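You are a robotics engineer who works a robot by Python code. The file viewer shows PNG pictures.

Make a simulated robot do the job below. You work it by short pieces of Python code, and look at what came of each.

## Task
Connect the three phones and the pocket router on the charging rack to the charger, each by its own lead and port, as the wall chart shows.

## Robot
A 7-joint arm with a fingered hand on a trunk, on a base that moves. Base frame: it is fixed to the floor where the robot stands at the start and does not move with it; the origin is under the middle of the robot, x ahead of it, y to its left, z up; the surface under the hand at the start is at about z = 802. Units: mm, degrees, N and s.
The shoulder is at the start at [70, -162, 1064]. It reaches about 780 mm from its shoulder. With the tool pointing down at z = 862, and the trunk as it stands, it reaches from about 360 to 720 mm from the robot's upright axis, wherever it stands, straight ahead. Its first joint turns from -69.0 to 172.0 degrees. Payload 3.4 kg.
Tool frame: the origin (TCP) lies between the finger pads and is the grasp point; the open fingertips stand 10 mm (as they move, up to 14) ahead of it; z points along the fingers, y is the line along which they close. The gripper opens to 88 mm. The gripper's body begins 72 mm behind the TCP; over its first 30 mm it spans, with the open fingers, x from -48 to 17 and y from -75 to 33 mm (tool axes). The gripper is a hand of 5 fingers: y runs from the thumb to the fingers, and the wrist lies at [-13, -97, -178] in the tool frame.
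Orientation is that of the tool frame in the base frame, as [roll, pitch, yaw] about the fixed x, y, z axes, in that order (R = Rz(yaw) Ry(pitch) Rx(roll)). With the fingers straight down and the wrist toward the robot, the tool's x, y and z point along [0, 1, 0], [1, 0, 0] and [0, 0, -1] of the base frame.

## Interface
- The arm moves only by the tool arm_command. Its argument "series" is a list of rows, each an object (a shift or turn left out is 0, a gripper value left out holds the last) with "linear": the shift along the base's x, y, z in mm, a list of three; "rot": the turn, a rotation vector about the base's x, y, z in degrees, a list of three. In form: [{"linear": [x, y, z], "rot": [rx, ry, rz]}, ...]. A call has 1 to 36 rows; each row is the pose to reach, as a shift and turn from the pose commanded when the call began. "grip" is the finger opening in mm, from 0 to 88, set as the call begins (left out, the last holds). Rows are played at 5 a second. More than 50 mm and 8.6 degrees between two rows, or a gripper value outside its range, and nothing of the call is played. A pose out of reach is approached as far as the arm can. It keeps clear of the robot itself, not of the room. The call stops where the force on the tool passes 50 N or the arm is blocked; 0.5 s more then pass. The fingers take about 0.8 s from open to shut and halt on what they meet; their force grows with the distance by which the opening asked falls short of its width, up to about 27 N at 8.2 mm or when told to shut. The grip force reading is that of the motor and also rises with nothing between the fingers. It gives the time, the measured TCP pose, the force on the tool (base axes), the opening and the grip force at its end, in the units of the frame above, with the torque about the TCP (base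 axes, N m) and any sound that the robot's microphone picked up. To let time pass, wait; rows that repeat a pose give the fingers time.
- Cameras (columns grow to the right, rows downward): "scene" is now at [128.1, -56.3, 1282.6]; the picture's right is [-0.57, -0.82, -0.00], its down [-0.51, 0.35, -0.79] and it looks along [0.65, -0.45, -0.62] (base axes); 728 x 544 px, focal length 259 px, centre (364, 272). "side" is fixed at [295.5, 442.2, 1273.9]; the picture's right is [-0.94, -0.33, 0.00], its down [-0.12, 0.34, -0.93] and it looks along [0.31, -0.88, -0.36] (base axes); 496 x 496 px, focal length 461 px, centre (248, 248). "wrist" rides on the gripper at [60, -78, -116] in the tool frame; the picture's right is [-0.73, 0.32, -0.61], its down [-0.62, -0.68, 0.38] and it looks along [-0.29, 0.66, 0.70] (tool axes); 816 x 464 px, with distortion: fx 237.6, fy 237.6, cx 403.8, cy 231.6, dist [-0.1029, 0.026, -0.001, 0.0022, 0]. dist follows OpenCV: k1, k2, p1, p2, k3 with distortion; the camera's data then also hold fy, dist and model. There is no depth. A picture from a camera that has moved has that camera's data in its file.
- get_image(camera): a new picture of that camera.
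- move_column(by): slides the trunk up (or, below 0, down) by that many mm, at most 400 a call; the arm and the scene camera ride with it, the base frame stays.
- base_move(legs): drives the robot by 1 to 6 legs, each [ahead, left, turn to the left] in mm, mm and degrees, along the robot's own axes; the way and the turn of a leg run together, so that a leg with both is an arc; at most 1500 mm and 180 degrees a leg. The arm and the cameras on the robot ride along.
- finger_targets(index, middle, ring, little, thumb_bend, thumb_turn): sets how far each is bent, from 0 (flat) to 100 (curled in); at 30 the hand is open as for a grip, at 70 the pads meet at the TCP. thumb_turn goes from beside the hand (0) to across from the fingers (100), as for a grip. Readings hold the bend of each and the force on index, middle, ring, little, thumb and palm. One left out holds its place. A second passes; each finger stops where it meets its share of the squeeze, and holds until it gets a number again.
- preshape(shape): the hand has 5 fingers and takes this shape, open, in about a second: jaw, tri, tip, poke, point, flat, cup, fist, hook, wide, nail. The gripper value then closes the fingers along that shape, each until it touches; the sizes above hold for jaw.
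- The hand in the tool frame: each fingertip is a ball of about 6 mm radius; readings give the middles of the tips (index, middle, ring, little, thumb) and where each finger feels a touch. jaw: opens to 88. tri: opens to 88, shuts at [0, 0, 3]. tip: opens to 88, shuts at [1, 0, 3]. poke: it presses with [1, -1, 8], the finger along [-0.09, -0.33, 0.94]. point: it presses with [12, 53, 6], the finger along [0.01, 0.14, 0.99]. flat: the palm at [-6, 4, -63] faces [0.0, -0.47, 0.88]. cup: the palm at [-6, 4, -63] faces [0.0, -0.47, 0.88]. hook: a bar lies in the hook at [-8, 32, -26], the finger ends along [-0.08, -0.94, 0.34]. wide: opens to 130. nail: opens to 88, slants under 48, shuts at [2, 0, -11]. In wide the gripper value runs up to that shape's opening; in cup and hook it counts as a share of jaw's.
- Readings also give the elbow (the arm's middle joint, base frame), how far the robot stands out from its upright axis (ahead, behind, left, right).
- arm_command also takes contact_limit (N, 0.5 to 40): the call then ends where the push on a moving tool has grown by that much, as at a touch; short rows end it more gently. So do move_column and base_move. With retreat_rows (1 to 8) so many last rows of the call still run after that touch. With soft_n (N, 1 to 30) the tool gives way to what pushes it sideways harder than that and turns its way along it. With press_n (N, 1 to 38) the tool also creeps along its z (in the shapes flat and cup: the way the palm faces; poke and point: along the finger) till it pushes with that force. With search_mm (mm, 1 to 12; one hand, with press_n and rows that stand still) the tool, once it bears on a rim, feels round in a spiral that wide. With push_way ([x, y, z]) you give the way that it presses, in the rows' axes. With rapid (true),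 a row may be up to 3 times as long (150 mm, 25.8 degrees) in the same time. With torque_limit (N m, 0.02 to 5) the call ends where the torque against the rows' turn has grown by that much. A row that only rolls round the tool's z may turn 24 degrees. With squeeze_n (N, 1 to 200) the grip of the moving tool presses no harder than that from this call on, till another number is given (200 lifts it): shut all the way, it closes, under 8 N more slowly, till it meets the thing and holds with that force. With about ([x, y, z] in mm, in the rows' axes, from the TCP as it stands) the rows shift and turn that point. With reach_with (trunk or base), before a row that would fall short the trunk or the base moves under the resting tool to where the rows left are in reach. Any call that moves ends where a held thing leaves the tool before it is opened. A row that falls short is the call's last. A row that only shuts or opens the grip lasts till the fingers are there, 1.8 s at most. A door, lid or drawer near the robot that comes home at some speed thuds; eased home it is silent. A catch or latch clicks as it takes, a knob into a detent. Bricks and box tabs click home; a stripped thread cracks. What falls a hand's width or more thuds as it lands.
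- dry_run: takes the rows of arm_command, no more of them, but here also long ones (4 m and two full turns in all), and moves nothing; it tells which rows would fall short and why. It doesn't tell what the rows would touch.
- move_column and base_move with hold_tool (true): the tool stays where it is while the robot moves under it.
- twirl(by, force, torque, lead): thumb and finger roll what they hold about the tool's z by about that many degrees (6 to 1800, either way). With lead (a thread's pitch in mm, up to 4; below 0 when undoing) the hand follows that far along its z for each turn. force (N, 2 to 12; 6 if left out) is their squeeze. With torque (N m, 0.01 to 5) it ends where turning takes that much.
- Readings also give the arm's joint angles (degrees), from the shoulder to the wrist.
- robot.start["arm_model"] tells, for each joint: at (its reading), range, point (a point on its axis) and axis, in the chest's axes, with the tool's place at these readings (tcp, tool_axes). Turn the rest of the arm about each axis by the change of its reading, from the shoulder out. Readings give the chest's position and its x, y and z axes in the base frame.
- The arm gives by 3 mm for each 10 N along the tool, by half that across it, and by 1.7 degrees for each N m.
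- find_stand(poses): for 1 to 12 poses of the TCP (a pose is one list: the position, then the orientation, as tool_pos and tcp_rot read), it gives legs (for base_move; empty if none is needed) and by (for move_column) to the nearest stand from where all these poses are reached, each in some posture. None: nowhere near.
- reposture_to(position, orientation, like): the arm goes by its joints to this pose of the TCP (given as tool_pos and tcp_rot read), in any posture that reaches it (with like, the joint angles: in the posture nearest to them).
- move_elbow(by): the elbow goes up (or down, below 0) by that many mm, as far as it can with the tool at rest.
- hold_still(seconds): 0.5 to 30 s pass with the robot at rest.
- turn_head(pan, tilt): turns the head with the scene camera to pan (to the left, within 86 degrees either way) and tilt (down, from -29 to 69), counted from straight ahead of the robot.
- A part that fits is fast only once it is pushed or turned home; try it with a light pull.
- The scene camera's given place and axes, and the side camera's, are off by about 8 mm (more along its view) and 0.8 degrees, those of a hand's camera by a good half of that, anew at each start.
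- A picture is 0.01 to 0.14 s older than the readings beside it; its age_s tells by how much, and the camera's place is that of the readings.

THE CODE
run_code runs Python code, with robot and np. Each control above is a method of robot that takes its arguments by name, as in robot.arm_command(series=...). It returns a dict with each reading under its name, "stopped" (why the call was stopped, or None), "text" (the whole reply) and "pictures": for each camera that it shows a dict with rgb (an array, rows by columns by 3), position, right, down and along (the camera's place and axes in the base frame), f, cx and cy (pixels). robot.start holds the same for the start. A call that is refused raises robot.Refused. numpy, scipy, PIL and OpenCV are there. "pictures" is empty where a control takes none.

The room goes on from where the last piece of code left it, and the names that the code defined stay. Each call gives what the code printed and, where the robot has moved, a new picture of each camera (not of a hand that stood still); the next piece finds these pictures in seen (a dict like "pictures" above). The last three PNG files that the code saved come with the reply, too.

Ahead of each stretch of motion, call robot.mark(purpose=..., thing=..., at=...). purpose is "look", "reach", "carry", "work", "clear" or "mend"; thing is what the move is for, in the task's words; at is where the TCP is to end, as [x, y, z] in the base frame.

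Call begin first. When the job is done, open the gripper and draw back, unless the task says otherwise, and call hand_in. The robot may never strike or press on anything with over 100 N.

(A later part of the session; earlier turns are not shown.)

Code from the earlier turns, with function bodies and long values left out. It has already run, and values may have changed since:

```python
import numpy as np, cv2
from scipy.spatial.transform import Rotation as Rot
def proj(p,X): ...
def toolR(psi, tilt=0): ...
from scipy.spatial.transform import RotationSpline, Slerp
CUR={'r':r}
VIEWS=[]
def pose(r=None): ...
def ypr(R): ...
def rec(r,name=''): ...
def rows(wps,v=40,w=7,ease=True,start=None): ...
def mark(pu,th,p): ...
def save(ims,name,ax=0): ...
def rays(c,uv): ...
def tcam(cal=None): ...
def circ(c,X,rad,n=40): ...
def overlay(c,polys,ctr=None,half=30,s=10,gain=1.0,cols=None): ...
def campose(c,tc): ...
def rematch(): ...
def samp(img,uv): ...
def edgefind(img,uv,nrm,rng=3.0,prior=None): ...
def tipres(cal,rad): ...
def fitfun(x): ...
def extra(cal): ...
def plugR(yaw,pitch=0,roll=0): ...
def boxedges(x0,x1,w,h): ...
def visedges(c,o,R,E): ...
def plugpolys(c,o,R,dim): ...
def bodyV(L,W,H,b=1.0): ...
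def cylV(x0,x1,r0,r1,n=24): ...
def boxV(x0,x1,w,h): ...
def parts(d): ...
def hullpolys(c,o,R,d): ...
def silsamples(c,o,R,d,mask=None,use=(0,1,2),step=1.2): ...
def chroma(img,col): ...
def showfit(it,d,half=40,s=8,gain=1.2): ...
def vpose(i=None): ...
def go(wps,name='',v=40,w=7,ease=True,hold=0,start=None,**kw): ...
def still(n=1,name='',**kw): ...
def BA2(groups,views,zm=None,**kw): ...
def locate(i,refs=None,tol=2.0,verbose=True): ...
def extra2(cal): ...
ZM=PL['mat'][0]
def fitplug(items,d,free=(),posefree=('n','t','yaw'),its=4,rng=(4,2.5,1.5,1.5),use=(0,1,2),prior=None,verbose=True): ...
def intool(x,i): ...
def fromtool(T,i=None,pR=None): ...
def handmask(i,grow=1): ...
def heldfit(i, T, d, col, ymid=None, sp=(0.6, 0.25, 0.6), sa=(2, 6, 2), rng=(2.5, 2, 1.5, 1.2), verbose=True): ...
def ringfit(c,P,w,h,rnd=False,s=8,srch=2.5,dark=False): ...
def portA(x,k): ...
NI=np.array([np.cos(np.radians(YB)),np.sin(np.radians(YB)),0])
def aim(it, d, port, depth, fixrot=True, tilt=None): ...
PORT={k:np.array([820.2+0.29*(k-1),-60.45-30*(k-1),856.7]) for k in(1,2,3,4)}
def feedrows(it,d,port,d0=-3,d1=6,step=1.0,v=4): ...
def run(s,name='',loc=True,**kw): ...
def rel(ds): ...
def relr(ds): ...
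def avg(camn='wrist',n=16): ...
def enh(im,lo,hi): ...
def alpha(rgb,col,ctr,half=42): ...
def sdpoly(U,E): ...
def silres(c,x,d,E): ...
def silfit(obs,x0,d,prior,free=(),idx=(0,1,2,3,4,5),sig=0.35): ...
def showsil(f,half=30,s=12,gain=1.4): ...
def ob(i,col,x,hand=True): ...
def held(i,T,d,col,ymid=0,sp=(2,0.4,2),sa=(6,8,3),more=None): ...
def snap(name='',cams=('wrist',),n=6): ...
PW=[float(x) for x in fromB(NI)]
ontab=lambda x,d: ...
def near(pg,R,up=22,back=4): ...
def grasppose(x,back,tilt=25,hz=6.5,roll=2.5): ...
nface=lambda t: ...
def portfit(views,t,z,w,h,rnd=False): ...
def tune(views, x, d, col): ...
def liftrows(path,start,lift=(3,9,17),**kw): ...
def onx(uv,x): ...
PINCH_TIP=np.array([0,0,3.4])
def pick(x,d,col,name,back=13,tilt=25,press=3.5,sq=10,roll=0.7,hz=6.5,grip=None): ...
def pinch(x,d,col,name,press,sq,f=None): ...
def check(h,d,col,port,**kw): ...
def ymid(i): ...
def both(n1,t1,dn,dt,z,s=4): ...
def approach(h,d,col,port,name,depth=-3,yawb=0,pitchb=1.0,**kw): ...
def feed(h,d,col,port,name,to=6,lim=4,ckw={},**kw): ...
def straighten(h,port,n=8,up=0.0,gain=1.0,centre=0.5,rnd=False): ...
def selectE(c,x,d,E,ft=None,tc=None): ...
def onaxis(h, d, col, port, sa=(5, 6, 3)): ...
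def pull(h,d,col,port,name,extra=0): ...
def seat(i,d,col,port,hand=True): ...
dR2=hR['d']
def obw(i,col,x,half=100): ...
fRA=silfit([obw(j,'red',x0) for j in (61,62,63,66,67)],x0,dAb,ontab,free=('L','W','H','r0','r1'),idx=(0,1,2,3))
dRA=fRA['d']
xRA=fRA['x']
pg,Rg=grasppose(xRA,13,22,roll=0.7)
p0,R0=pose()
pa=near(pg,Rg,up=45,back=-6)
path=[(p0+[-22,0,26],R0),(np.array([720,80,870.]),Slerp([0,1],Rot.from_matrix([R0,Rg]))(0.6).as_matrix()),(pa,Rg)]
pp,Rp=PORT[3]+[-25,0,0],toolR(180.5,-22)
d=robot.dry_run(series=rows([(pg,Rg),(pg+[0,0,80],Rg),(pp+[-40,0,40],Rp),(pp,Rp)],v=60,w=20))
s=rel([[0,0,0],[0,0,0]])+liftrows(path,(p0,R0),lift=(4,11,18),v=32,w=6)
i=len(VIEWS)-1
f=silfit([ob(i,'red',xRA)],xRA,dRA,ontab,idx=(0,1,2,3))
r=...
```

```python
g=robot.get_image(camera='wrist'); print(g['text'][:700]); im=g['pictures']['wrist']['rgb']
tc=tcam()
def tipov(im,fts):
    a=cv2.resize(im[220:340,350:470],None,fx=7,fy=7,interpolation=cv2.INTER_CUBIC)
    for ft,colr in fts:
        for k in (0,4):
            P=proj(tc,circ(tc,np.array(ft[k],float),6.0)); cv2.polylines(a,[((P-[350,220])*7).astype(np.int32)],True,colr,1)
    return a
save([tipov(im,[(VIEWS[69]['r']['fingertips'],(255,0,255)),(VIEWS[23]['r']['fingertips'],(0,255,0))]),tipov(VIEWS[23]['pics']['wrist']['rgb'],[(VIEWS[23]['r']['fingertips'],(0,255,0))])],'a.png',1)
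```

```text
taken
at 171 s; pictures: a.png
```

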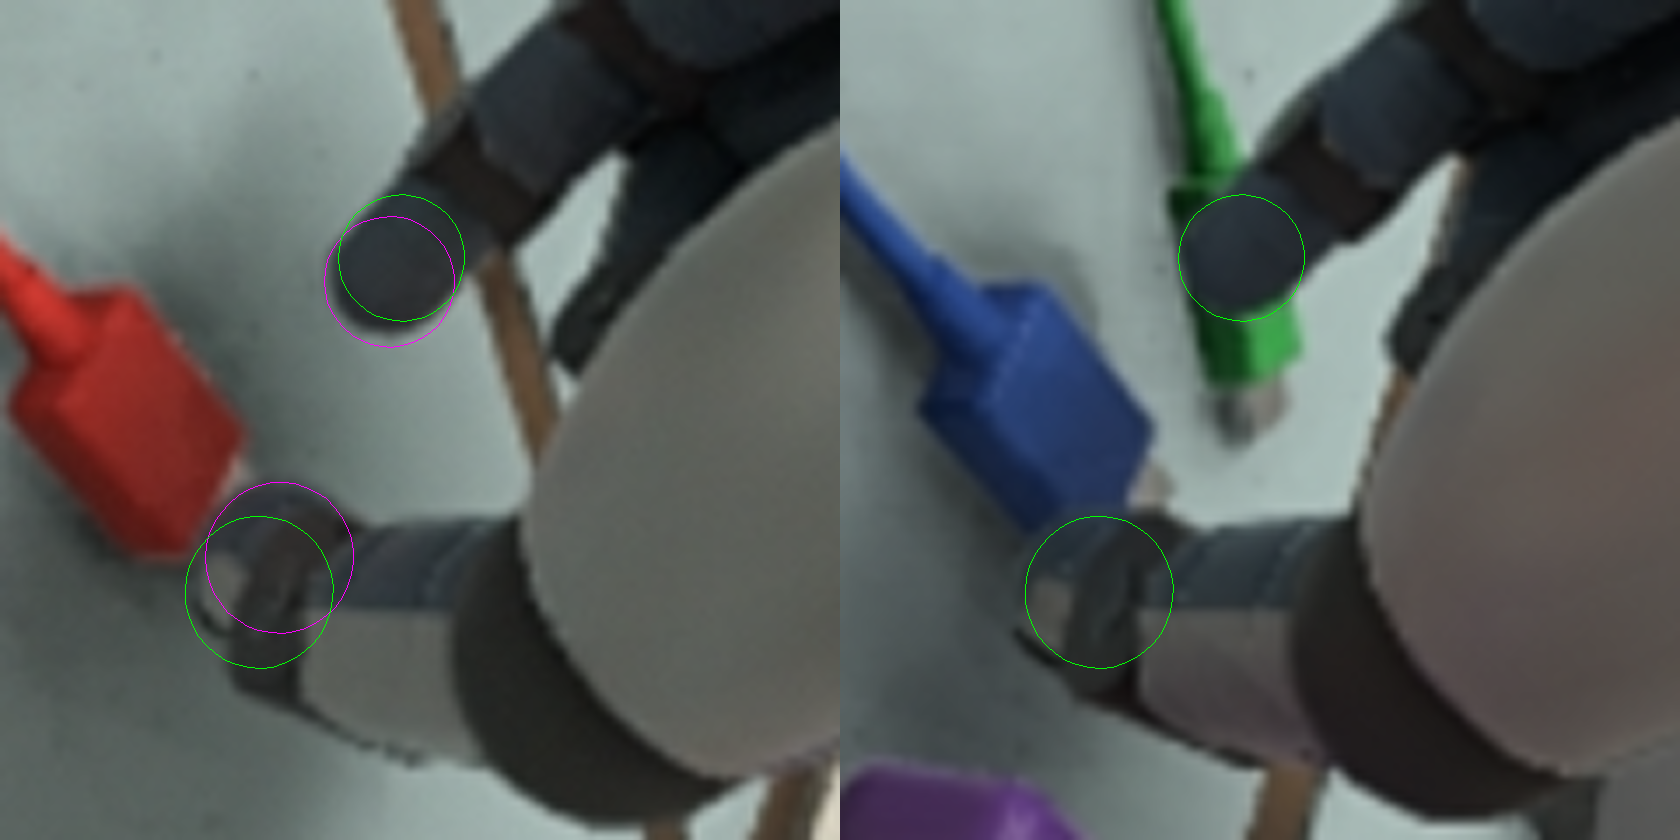

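```python
xRA=(f['x']+fRA['x'])/2; xRA[:2]=f['x'][:2]
hA=pick(xRA,dRA,'red','red A',back=13,tilt=22,sq=10)
```

```text
t 173.8 stop stopped in row 8: the force on the tool changed by as much as was asked; the commanded pose now lies on the row's line, as far along as the tool got | p [655.55  75.68 812.9 ] ypr [201.2  22.1  -0.6] | F [-0.21  0.56  1.4 ] T [-0.04 -0.03  0.04] | w 21.6 ff 0.1 [0.0, 0.1, 0.0, 0.0, 1.8, 0.0] | q [ 21.  64. -61. 120.  25. -35.   0.] view 70
    touch [None, None, None, None, [3.2, -22.3, 9.7]]
    joints allow a turn about the tool's z of [130.0, -190.0]
    stopped in row 8 the force on the tool changed by as much as was asked; the commanded pose now lies on the row's line, as far along as the tool got
locate 70 29 of 71 shift [-0.06  0.59  1.27  0.    0.02  0.08] sd [0.07 0.04 0.09] mad 0.19
vpose [656.94  75.87 814.18] [201.4   22.13  -0.59]
[[-0.3, 18.0, 3.6], [-7.0, -3.9, -39.0], [-20.7, -6.1, -45.5], [-30.8, -6.3, -51.9], [-0.5, -19.7, 2.7]]
plug [670.17  81.1  808.09  21.5    0.     0.  ] gp [-12.95   0.01   2.94]
t 175.6 stop None | p [656.03  75.53 812.6 ] ypr [201.2  22.1  -0.7] | F [1.22 0.44 2.9 ] T [ 0.04 -0.01 -0.04] | w 10.5 ff 10.1 [13.5, 0.0, 0.0, 0.1, 10.0, 0.0] | q [ 20.  64. -61. 120.  25. -35.   0.] view 71
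    touch [[1.2, 9.3, 5.5], None, None, None, [-0.3, -8.0, 3.1]]
    joints allow a turn about the tool's z of [130.0, -190.0]
locate 71 30 of 69 shift [ 0.77  0.27  0.49  0.01 -0.05  0.01] sd [0.07 0.04 0.09] mad 0.155
vpose [657.82  75.87 813.91] [201.27  22.19  -0.66]
view 71 x [669.87  80.98 808.61  23.87  -1.14   0.45] sd [0.38 0.56 0.6  1.57 1.75 1.45] tip [677.76  84.48 808.43] gp [-11.84   0.19   1.91] cost 4.1
[[1.0, 10.2, 2.9], [-7.2, -2.8, -46.8], [-21.1, -6.1, -53.0], [-31.2, -5.6, -58.4], [-1.2, -11.6, 1.5]]
at 176 s; pictures: scene, wrist, side, a.png
```

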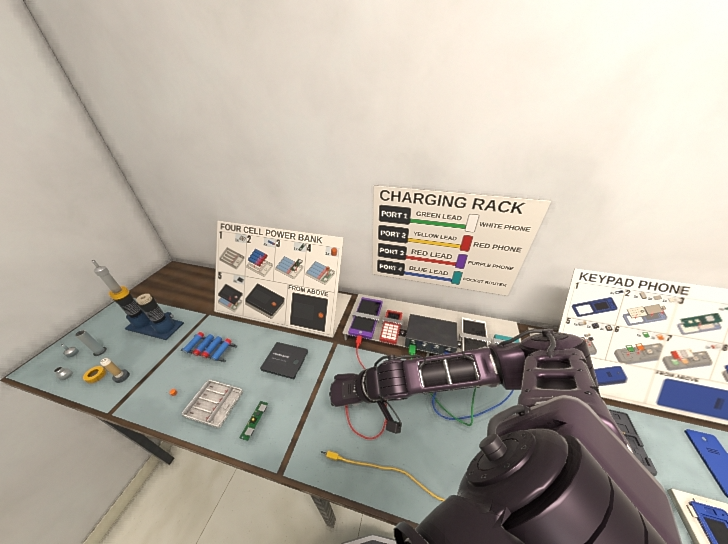

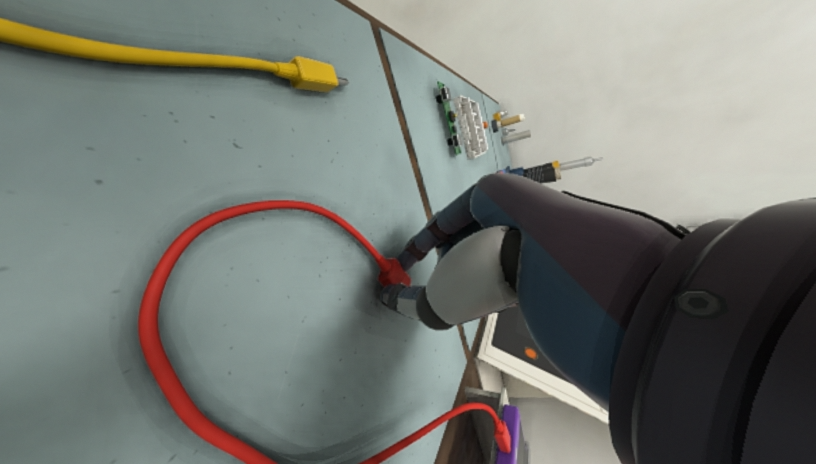

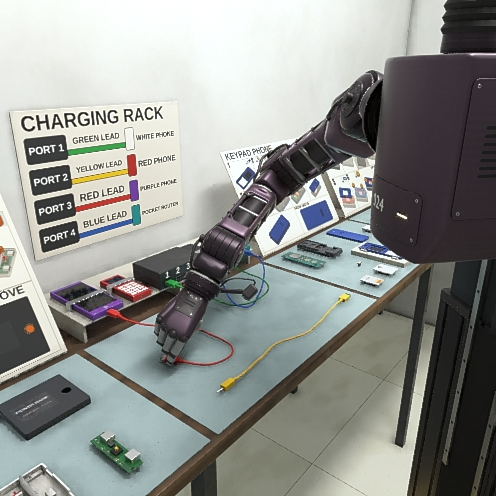

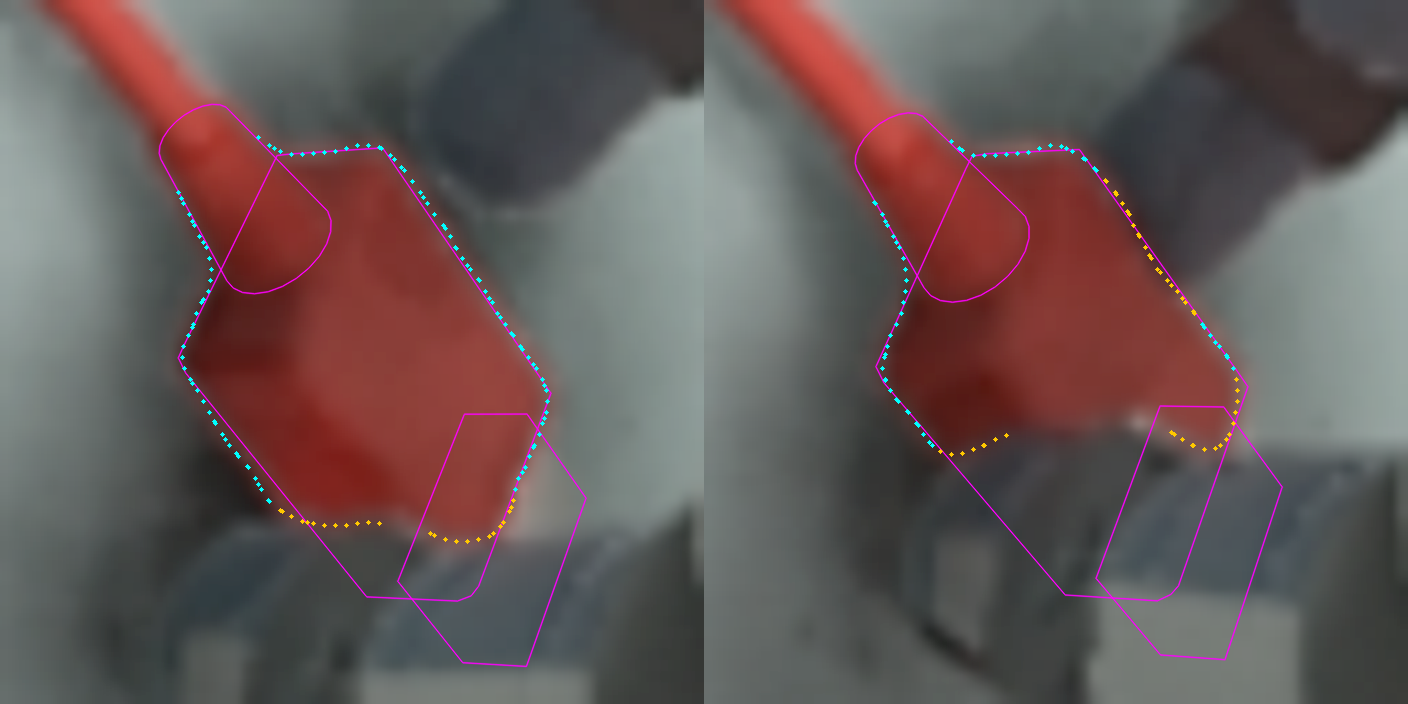

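```python
ft=tune((69,70),f['x'],dRA,'red'); dRA2=ft['d']
hA=held(71,intool(ft['x'],71),dRA2,'red',ymid=ymid(71),sp=(2,.4,1),sa=(6,3,3))
pA,RA=aim(hA,dRA2,PORT[3],-11); print(pA,ypr(RA))
p0,R0=vpose(); sl=Slerp([0,1],Rot.from_matrix([R0,RA]))
path=[(np.array([675,55,872.]),sl(0.2).as_matrix()),(np.array([730,-40,897.]),sl(0.7).as_matrix()),(pA+[-12,6,24],RA),(pA+[0,0,2],RA)]
s=liftrows(path,(p0,R0),v=28,w=6); print(len(s))
d=robot.dry_run(series=s); print(d['text'][:200])
if 'every row' in d['text']:
    mark('carry','red lead: big plug to port 3',pA)
    r=run(s,'pre port3'); hA2=check(hA,dRA2,'red',PORT[3]); save(showsil(hA2,40,10),'a.png',1)
```

```text
69 [670.42  80.9  808.08  21.3    0.     0.  ] {'L': 23.37, 'W': 15.56, 'H': 8.36, 'r0': 2.08, 'r1': 3.54} 3.6
70 [670.3   80.66 808.08  20.32   0.     0.  ] {'L': 22.98, 'W': 16.11, 'H': 8.65, 'r0': 2.19, 'r1': 3.68} 6.9
gp [-12.91   0.2    2.95]
view 71 x [670.2   80.88 808.52  22.5   -0.55  -2.89] sd [0.33 0.55 0.56 1.39 1.56 1.5 ] tip [678.18  84.18 808.44] gp [-12.09   0.01   2.12] cost 3.0
[ 787.74 -120.92  861.95] [178.11  22.64  -3.8 ]
15
every row is in reach
fingertips at the last pose, as now bent (base frame): [[701.0, -373.0, 859.0], [684.0, -385.0, 908.0], [693.0, -392.0, 918.0], [699.0, -395.0, 926.0], [694.0, -395.0, 859.0]]
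t 179.8 stop None | p [ 786.17 -121.22  861.7 ] ypr [178.5  22.4  -3.7] | F [ 0.09  0.35 -0.4 ] T [0.   0.02 0.01] | w 11.3 ff 4.3 [4.9, 0.0, 0.0, 0.1, 4.9, 0.1] | q [  57.  101. -107.  115.  -44.   -5.   87.] view 72
    touch [[-0.1, 7.8, 3.1], None, None, None, [-0.7, -7.7, 2.9]]
    joints allow a turn about the tool's z of [80.0, -160.0]
locate 72 52 of 72 shift [ 0.82  0.52  0.8   0.02 -0.04 -0.02] sd [0.06 0.05 0.1 ] mad 0.0725
vpose [ 788.09 -120.18  863.04] [178.39  22.3   -3.75]
view 72 x [ 801.54 -120.76  858.02   -2.9     1.09    1.71] sd [0.44 0.47 0.46 1.09 1.09 1.48] tip [ 810.16 -121.2   858.18] gp [-12.14   0.21   2.11] cost 5.1
   depth,left,up [-10.62  -0.65   1.48] tips [0.4, 11.6, 2.8] [0.6, -12.6, 3.0]
at 180 s; pictures: scene, wrist, side, a.png
```

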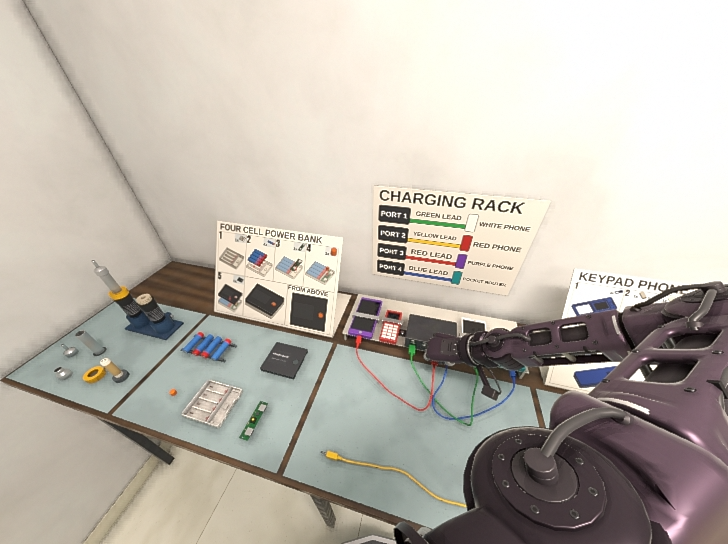

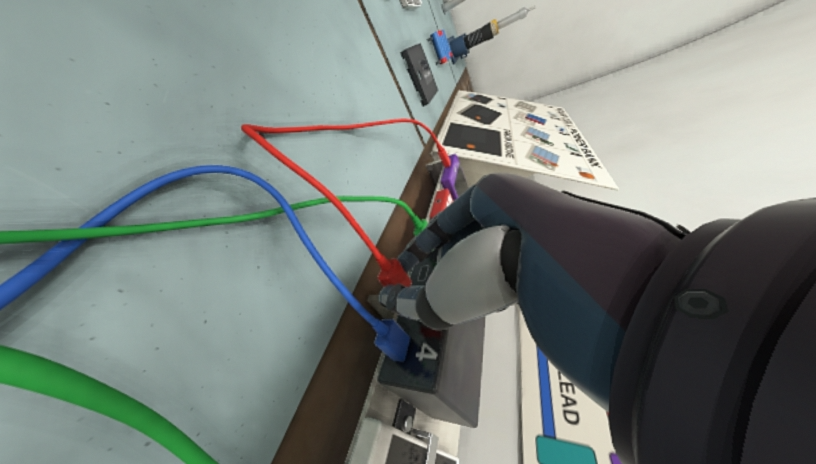

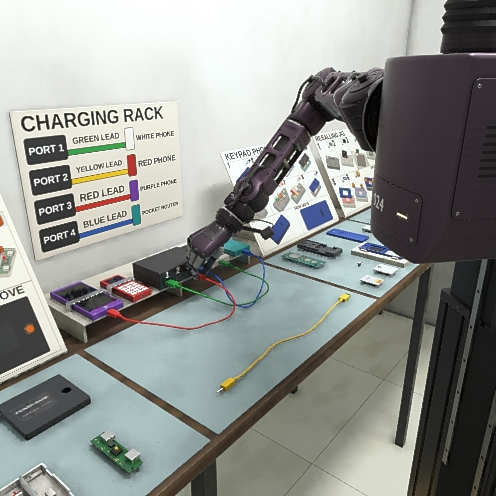

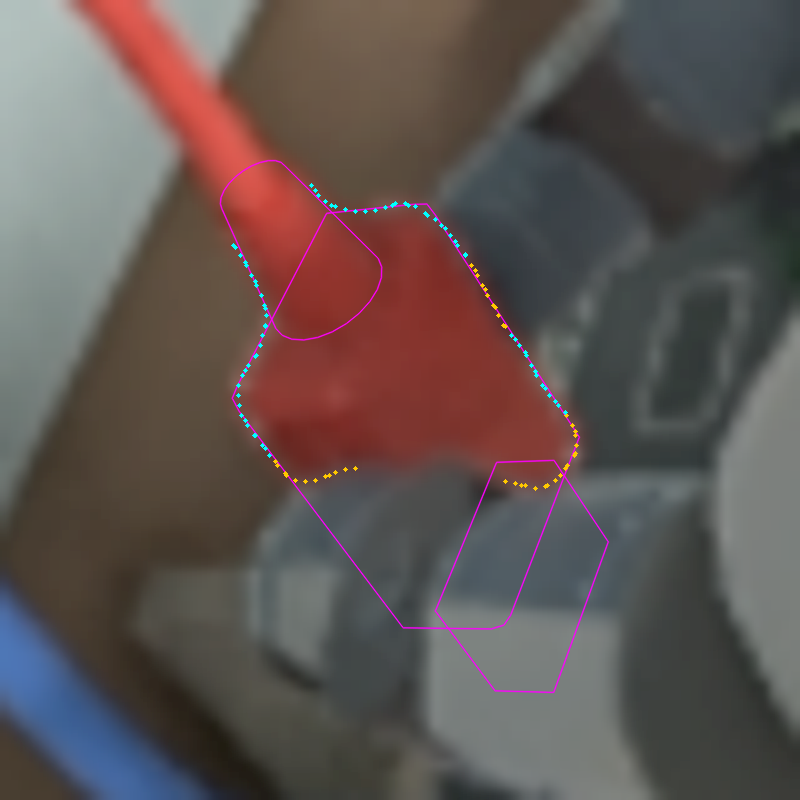

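```python
mark('work','red lead: big plug into port 3',pA+NI*19)
hA3=approach(hA2,dRA2,'red',PORT[3],'mouth port3',depth=-2.5)
save(showsil(hA3,40,10),'a.png',1)
```

```text
t 180.8 stop None | p [ 793.69 -122.    861.5 ] ypr [182.2  21.9  -2.7] | F [ 0.23 -1.51  0.7 ] T [-0.05 -0.02 -0.01] | w 11.3 ff 4.7 [4.9, 0.1, 0.0, 0.0, 4.9, 0.1] | q [  65.  100. -112.  111.  -48.    1.   88.] view 73
    touch [[-0.4, 8.3, 3.9], None, None, None, [0.1, -8.5, 3.0]]
    joints allow a turn about the tool's z of [80.0, -160.0]
locate 73 55 of 79 shift [ 0.67  0.96  0.27  0.12 -0.02  0.05] sd [0.06 0.06 0.09] mad 0.1075
vpose [ 795.19 -121.09  861.22] [182.14  21.95  -2.73]
view 73 x [ 808.34 -120.89  856.13    1.      0.38    1.29] sd [0.42 0.47 0.45 0.97 0.97 1.52] tip [ 816.97 -120.74  856.18] gp [-11.87   0.27   2.02] cost 4.9
   depth,left,up [-3.81 -0.25 -0.52] tips [0.4, 11.6, 2.8] [0.6, -12.6, 3.0]
at 181 s; pictures: scene, wrist, side, a.png
```

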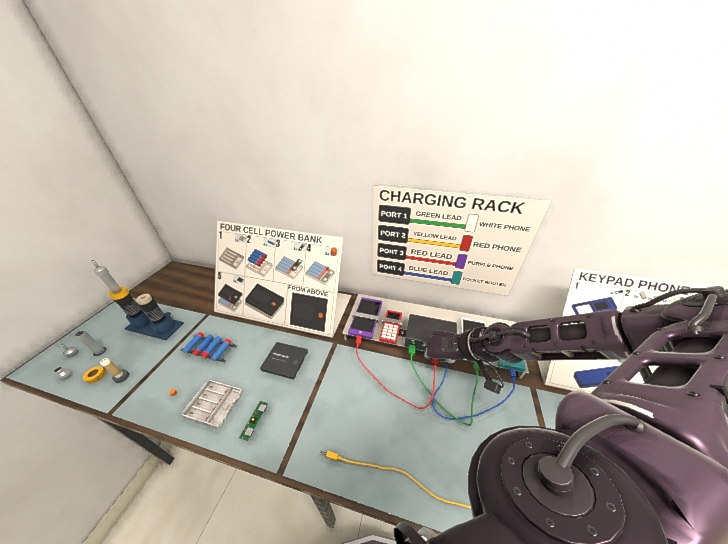

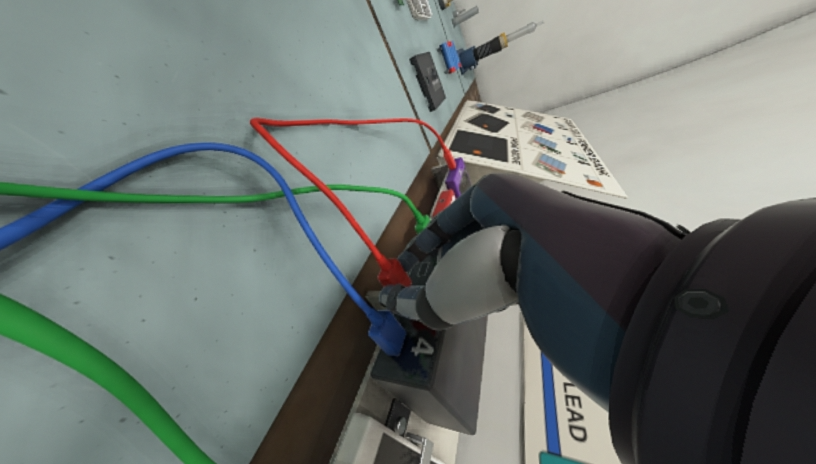

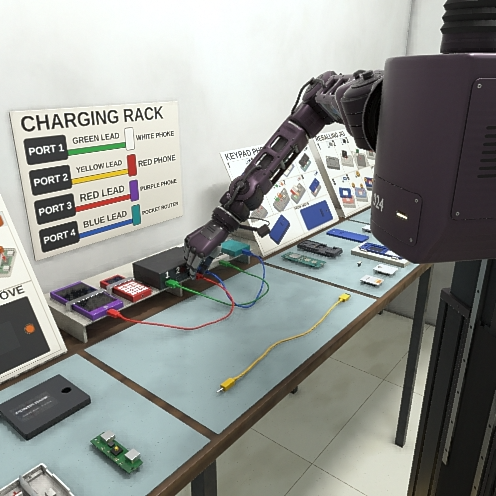

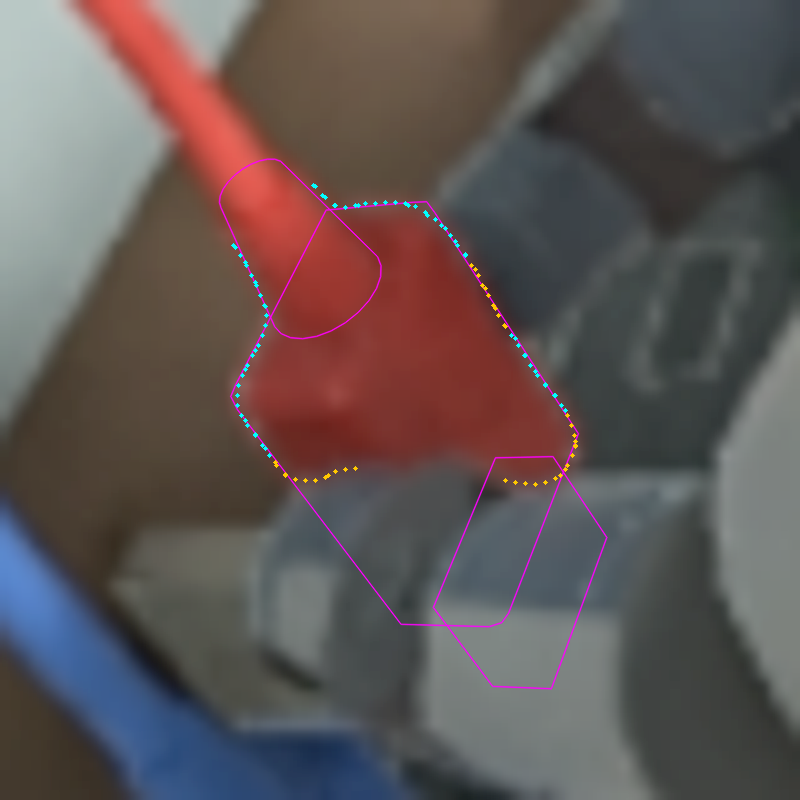

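```python
hA4=feed(hA3,dRA2,'red',PORT[3],'feed port3',to=7,lim=4.5,squeeze_n=12)
hA4o=onaxis(hA4,dRA2,'red',PORT[3])
save(showsil(hA4,40,10),'a.png',1)
```

```text
t 183.0 stop stopped in row 9: the force on the tool changed by as much as was asked; the commanded pose now lies on the row's line, as far along as the tool got | p [ 800.81 -123.13  861.1 ] ypr [182.2  21.9  -2.7] | F [-0.46  0.68 -0.2 ] T [-0.05  0.03 -0.04] | w 9.4 ff 10.3 [10.5, 0.0, 0.0, 0.1, 11.6, 0.0] | q [  68.  100. -115.  110.  -47.    2.   88.] view 74
    touch [[2.2, 7.6, 3.4], None, None, None, [0.9, -9.2, 2.1]]
    joints allow a turn about the tool's z of [80.0, -170.0]
    stopped in row 9 the force on the tool changed by as much as was asked; the commanded pose now lies on the row's line, as far along as the tool got
locate 74 51 of 78 shift [0.09 1.53 0.09 0.07 0.   0.02] sd [0.06 0.05 0.1 ] mad 0.0875
vpose [ 800.43 -122.    861.28] [182.12  22.01  -2.78]
view 74 x [ 812.34 -121.55  856.97    3.4     4.09    0.19] sd [0.42 0.45 0.47 0.98 1.16 1.54] tip [ 820.93 -121.04  857.58] gp [-10.52   0.4    1.92] cost 4.9
   depth,left,up [ 0.15 -0.59  0.88] tips [3.1, 11.5, 4.1] [0.1, -12.3, 2.5]
view 74 x [ 812.64 -121.05  856.42    4.02    3.36    0.95] sd [0.45 0.29 0.26 0.87 1.08 1.32] tip [ 821.24 -120.45  856.93] gp [-10.84   0.07   2.35] cost 5.4
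   on axis: depth,left,up [0.46 0.   0.23]
at 183 s; pictures: scene, wrist, side, a.png
```

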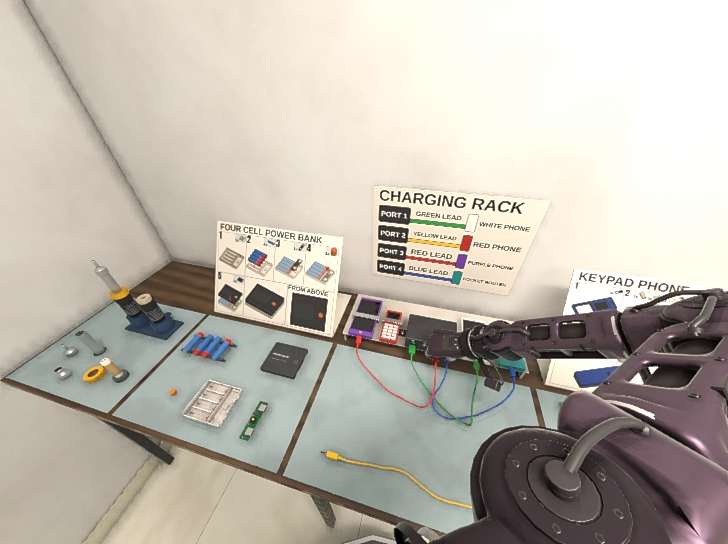

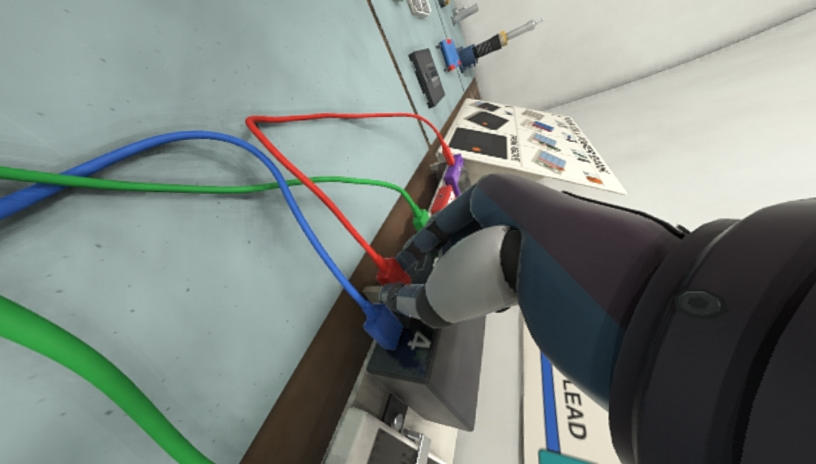

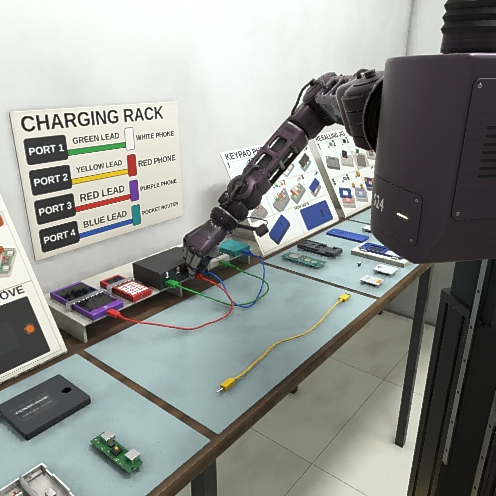

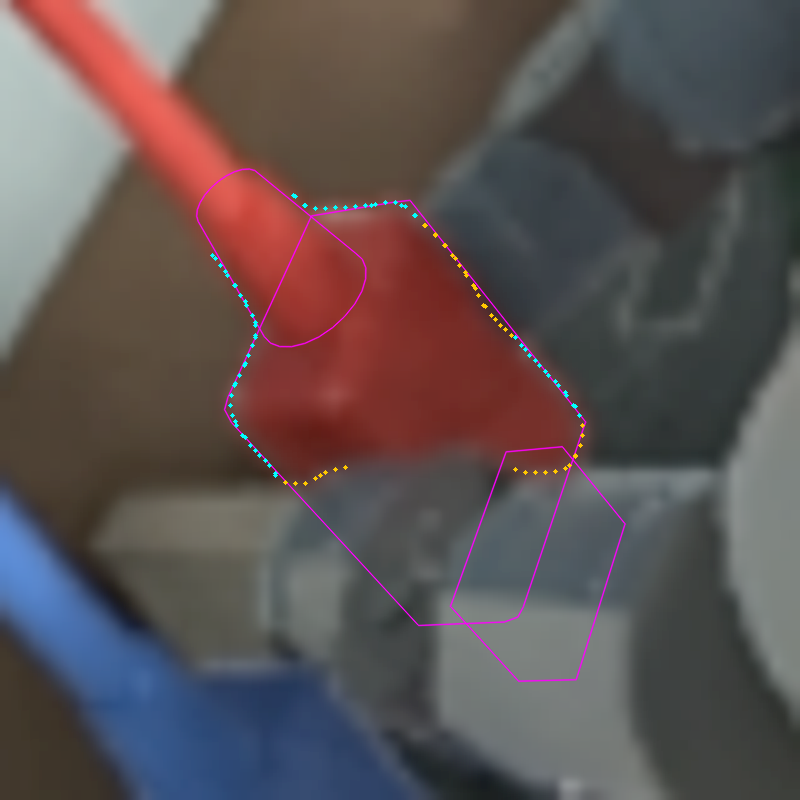

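```python
r=run(straighten(hA4o,PORT[3],n=9,gain=0.85),'press port3',press_n=14,push_way=PW,squeeze_n=21)
print([l for l in r['text'].split('\n') if 'heard' in l])
hA5=onaxis(hA4o,dRA2,'red',PORT[3])
save(showsil(hA5,40,10),'a.png',1)
```

```text
shift [-0.01  1.31  1.1 ] turn [-0.52  2.84 -2.96]
t 185.1 stop None | p [ 805.98 -122.42  861.9 ] ypr [179.8  18.9  -2.3] | F [-11.3    1.53   1.3 ] T [-0.02  0.02  0.03] | w 9.3 ff 21.4 [22.0, 0.0, 0.1, 0.0, 21.1, 0.0] | q [  57.   99. -103.  108.  -46.    4.   93.] view 75
    mean force [-8.68, 4.14, 1.25]
    touch [[1.2, 7.6, 3.2], None, None, None, [1.5, -8.1, 2.2]]
    joints allow a turn about the tool's z of [90.0, -170.0]
locate 75 56 of 78 shift [-0.34  0.98  0.62  0.05  0.03 -0.01] sd [0.06 0.06 0.1 ] mad 0.0825
vpose [ 806.2  -120.64  863.37] [179.65  18.95  -2.37]
[]
view 75 x [ 815.51 -120.17  857.31   -1.83   -3.04    2.34] sd [0.42 0.28 0.28 0.95 1.   1.35] tip [ 824.13 -120.45  856.86] gp [-8.33 -0.5   2.43] cost 5.7
   on axis: depth,left,up [ 3.35 -0.03  0.16]
at 185 s; pictures: scene, wrist, side, a.png
```

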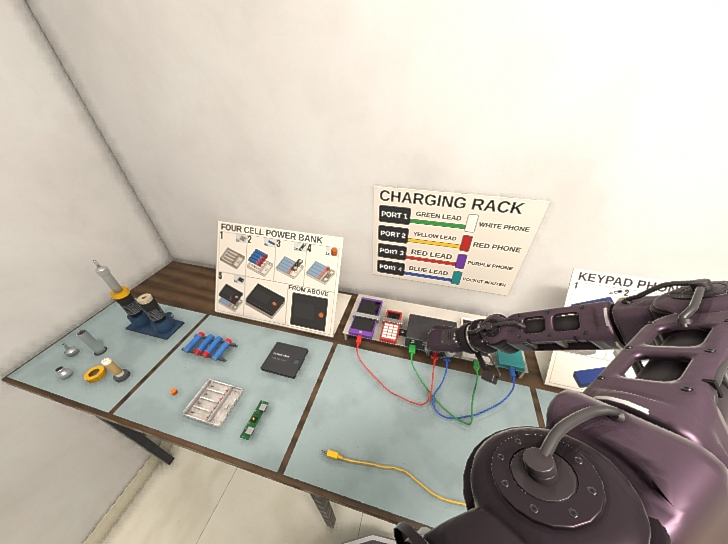

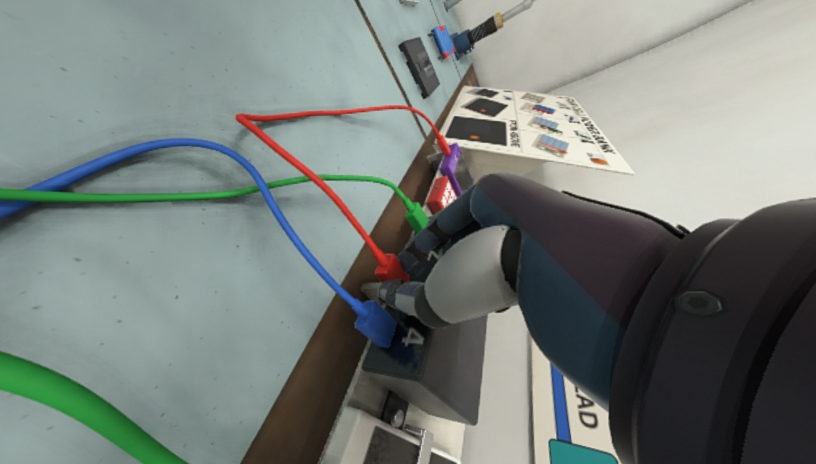

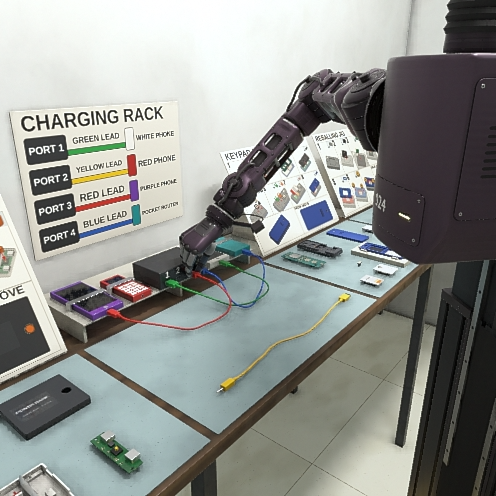

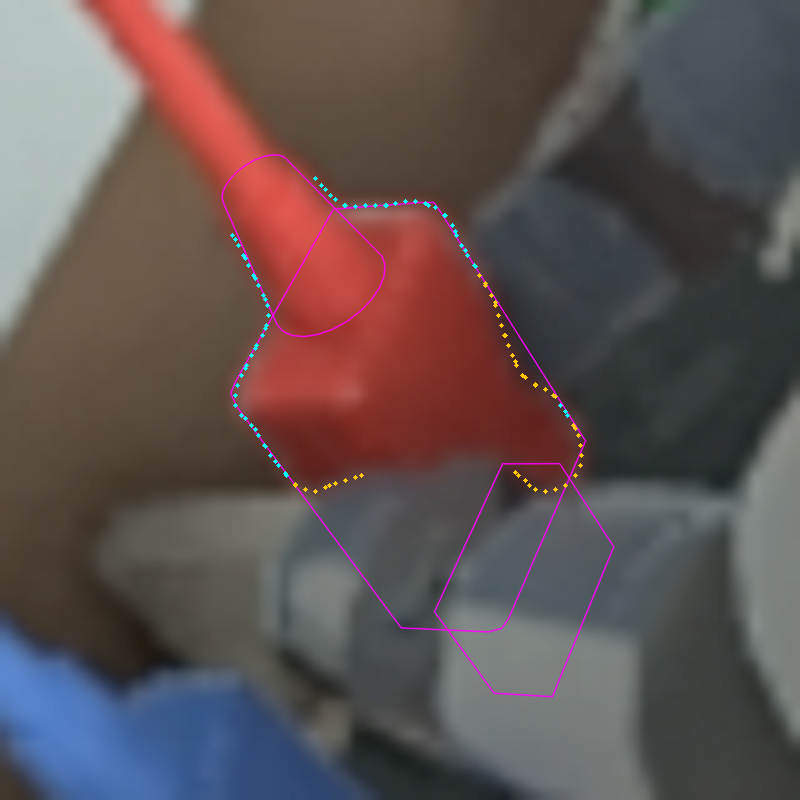

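```python
r=run(straighten(hA5,PORT[3],n=8,gain=0.6,centre=0.5),'press port3 b',press_n=15,push_way=PW,squeeze_n=25)
print([l for l in r['text'].split('\n') if 'heard' in l])
hA6=onaxis(hA5,dRA2,'red',PORT[3])
save(showsil(hA6,40,10),'a.png',1)
```

```text
shift [ 0.01 -0.62 -1.02] turn [-0.72 -1.81  1.44]
t 187.1 stop None | p [ 810.3  -122.02  861.1 ] ypr [181.2  20.6  -1.4] | F [-14.05   0.31   2.1 ] T [-0.01  0.03 -0.02] | w 9.1 ff 25.1 [25.7, 0.1, 0.1, 0.0, 25.7, 0.0] | q [  54.   98. -101.  108.  -48.    3.   93.] view 76
    mean force [-11.03, 4.43, 1.66]
    touch [[0.8, 7.6, 3.0], None, None, None, [2.5, -7.9, 2.0]]
    joints allow a turn about the tool's z of [90.0, -170.0]
    heard snap
locate 76 51 of 75 shift [-0.17  0.61  0.95  0.06  0.04 -0.09] sd [0.06 0.05 0.11] mad 0.0875
vpose [ 810.74 -121.08  861.91] [181.02  20.59  -1.41]
['heard: snap']
view 76 x [ 820.58 -120.21  856.57   -1.59    1.78    0.71] sd [0.45 0.28 0.28 1.   1.14 1.44] tip [ 829.2  -120.45  856.84] gp [-8.55 -0.97  2.44] cost 7.8
   on axis: depth,left,up [ 8.42 -0.09  0.14]
at 187 s; pictures: scene, wrist, side, a.png
```

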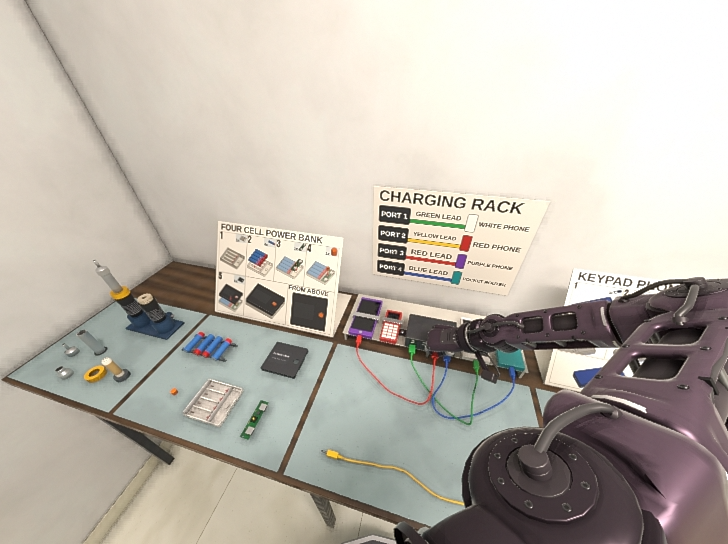

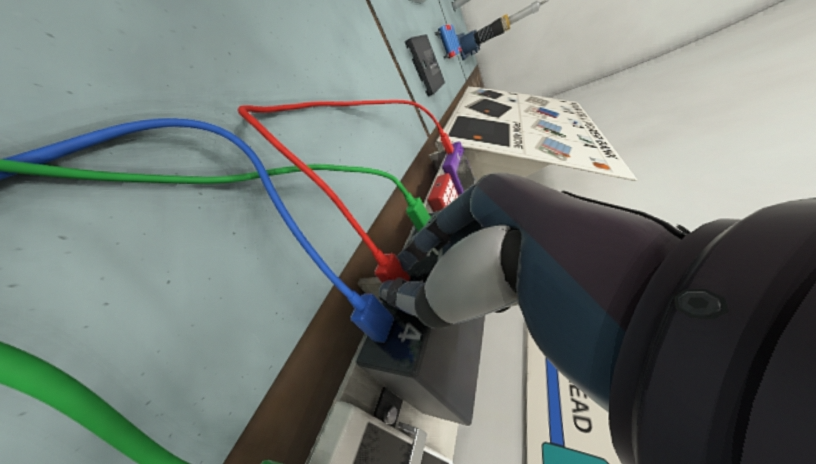

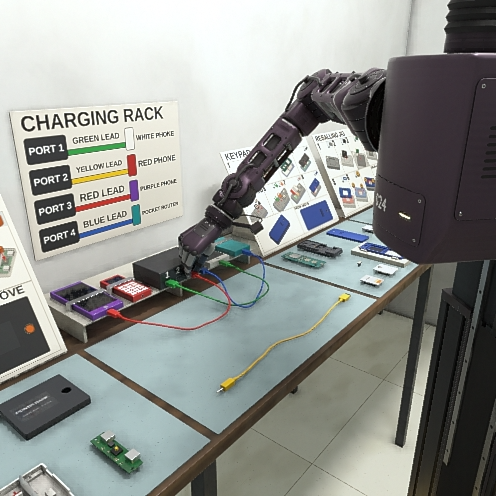

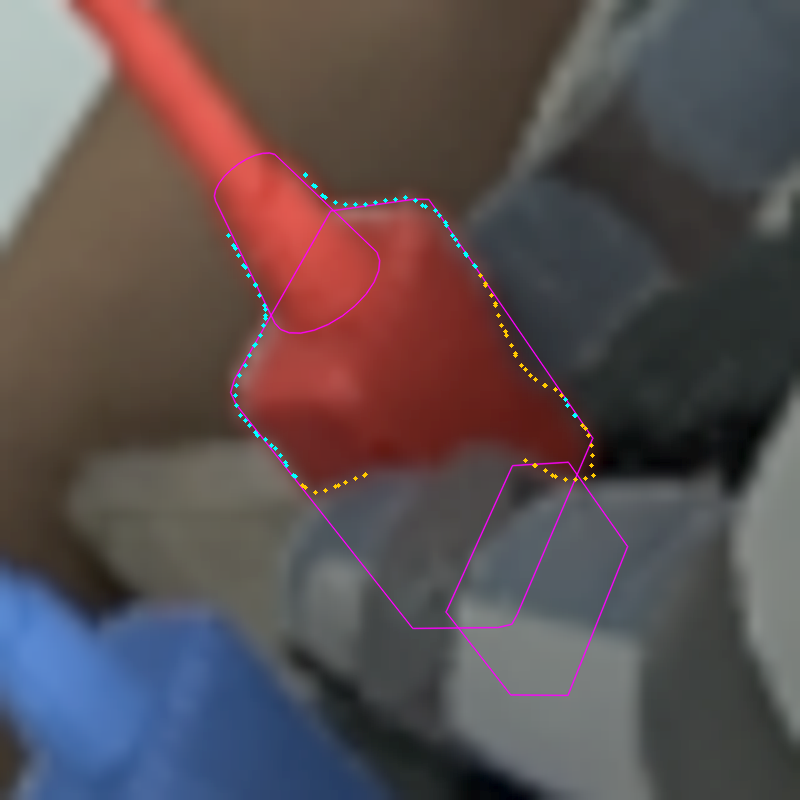

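```python
hA7=pull(hA6,dRA2,'red',PORT[3],'pull port3',extra=0.7)
ims=both(620,140,160,540,ZM+5,s=2.5); save(ims,'a.png',0)
```

```text
t 188.6 stop None | p [ 805.91 -121.06  859.6 ] ypr [180.8  21.1  -1.6] | F [-0.09  0.82  1.4 ] T [ 0.01  0.04 -0.07] | w 8.8 ff 24.9 [25.4, 0.0, 0.0, 0.0, 25.0, 0.0] | q [ 49.  99. -98. 109. -48.   0.  93.] view 77
    touch [[0.6, 7.9, 2.8], None, None, None, [-1.3, -8.1, 2.0]]
    joints allow a turn about the tool's z of [90.0, -170.0]
locate 77 57 of 81 shift [ 0.34 -0.14  1.01  0.01  0.02 -0.02] sd [0.06 0.04 0.1 ] mad 0.09
vpose [ 807.65 -121.52  860.98] [180.71  21.18  -1.48]
view 77 x [ 820.95 -120.17  856.28   -1.53    4.12   -1.76] sd [0.47 0.28 0.27 0.98 1.16 1.38] tip [ 829.56 -120.4   856.9 ] gp [-11.89  -1.64   2.34] cost 8.8
   on axis: depth,left,up [ 8.78 -0.03  0.2 ]
at 189 s; pictures: scene, wrist, side, a.png
```

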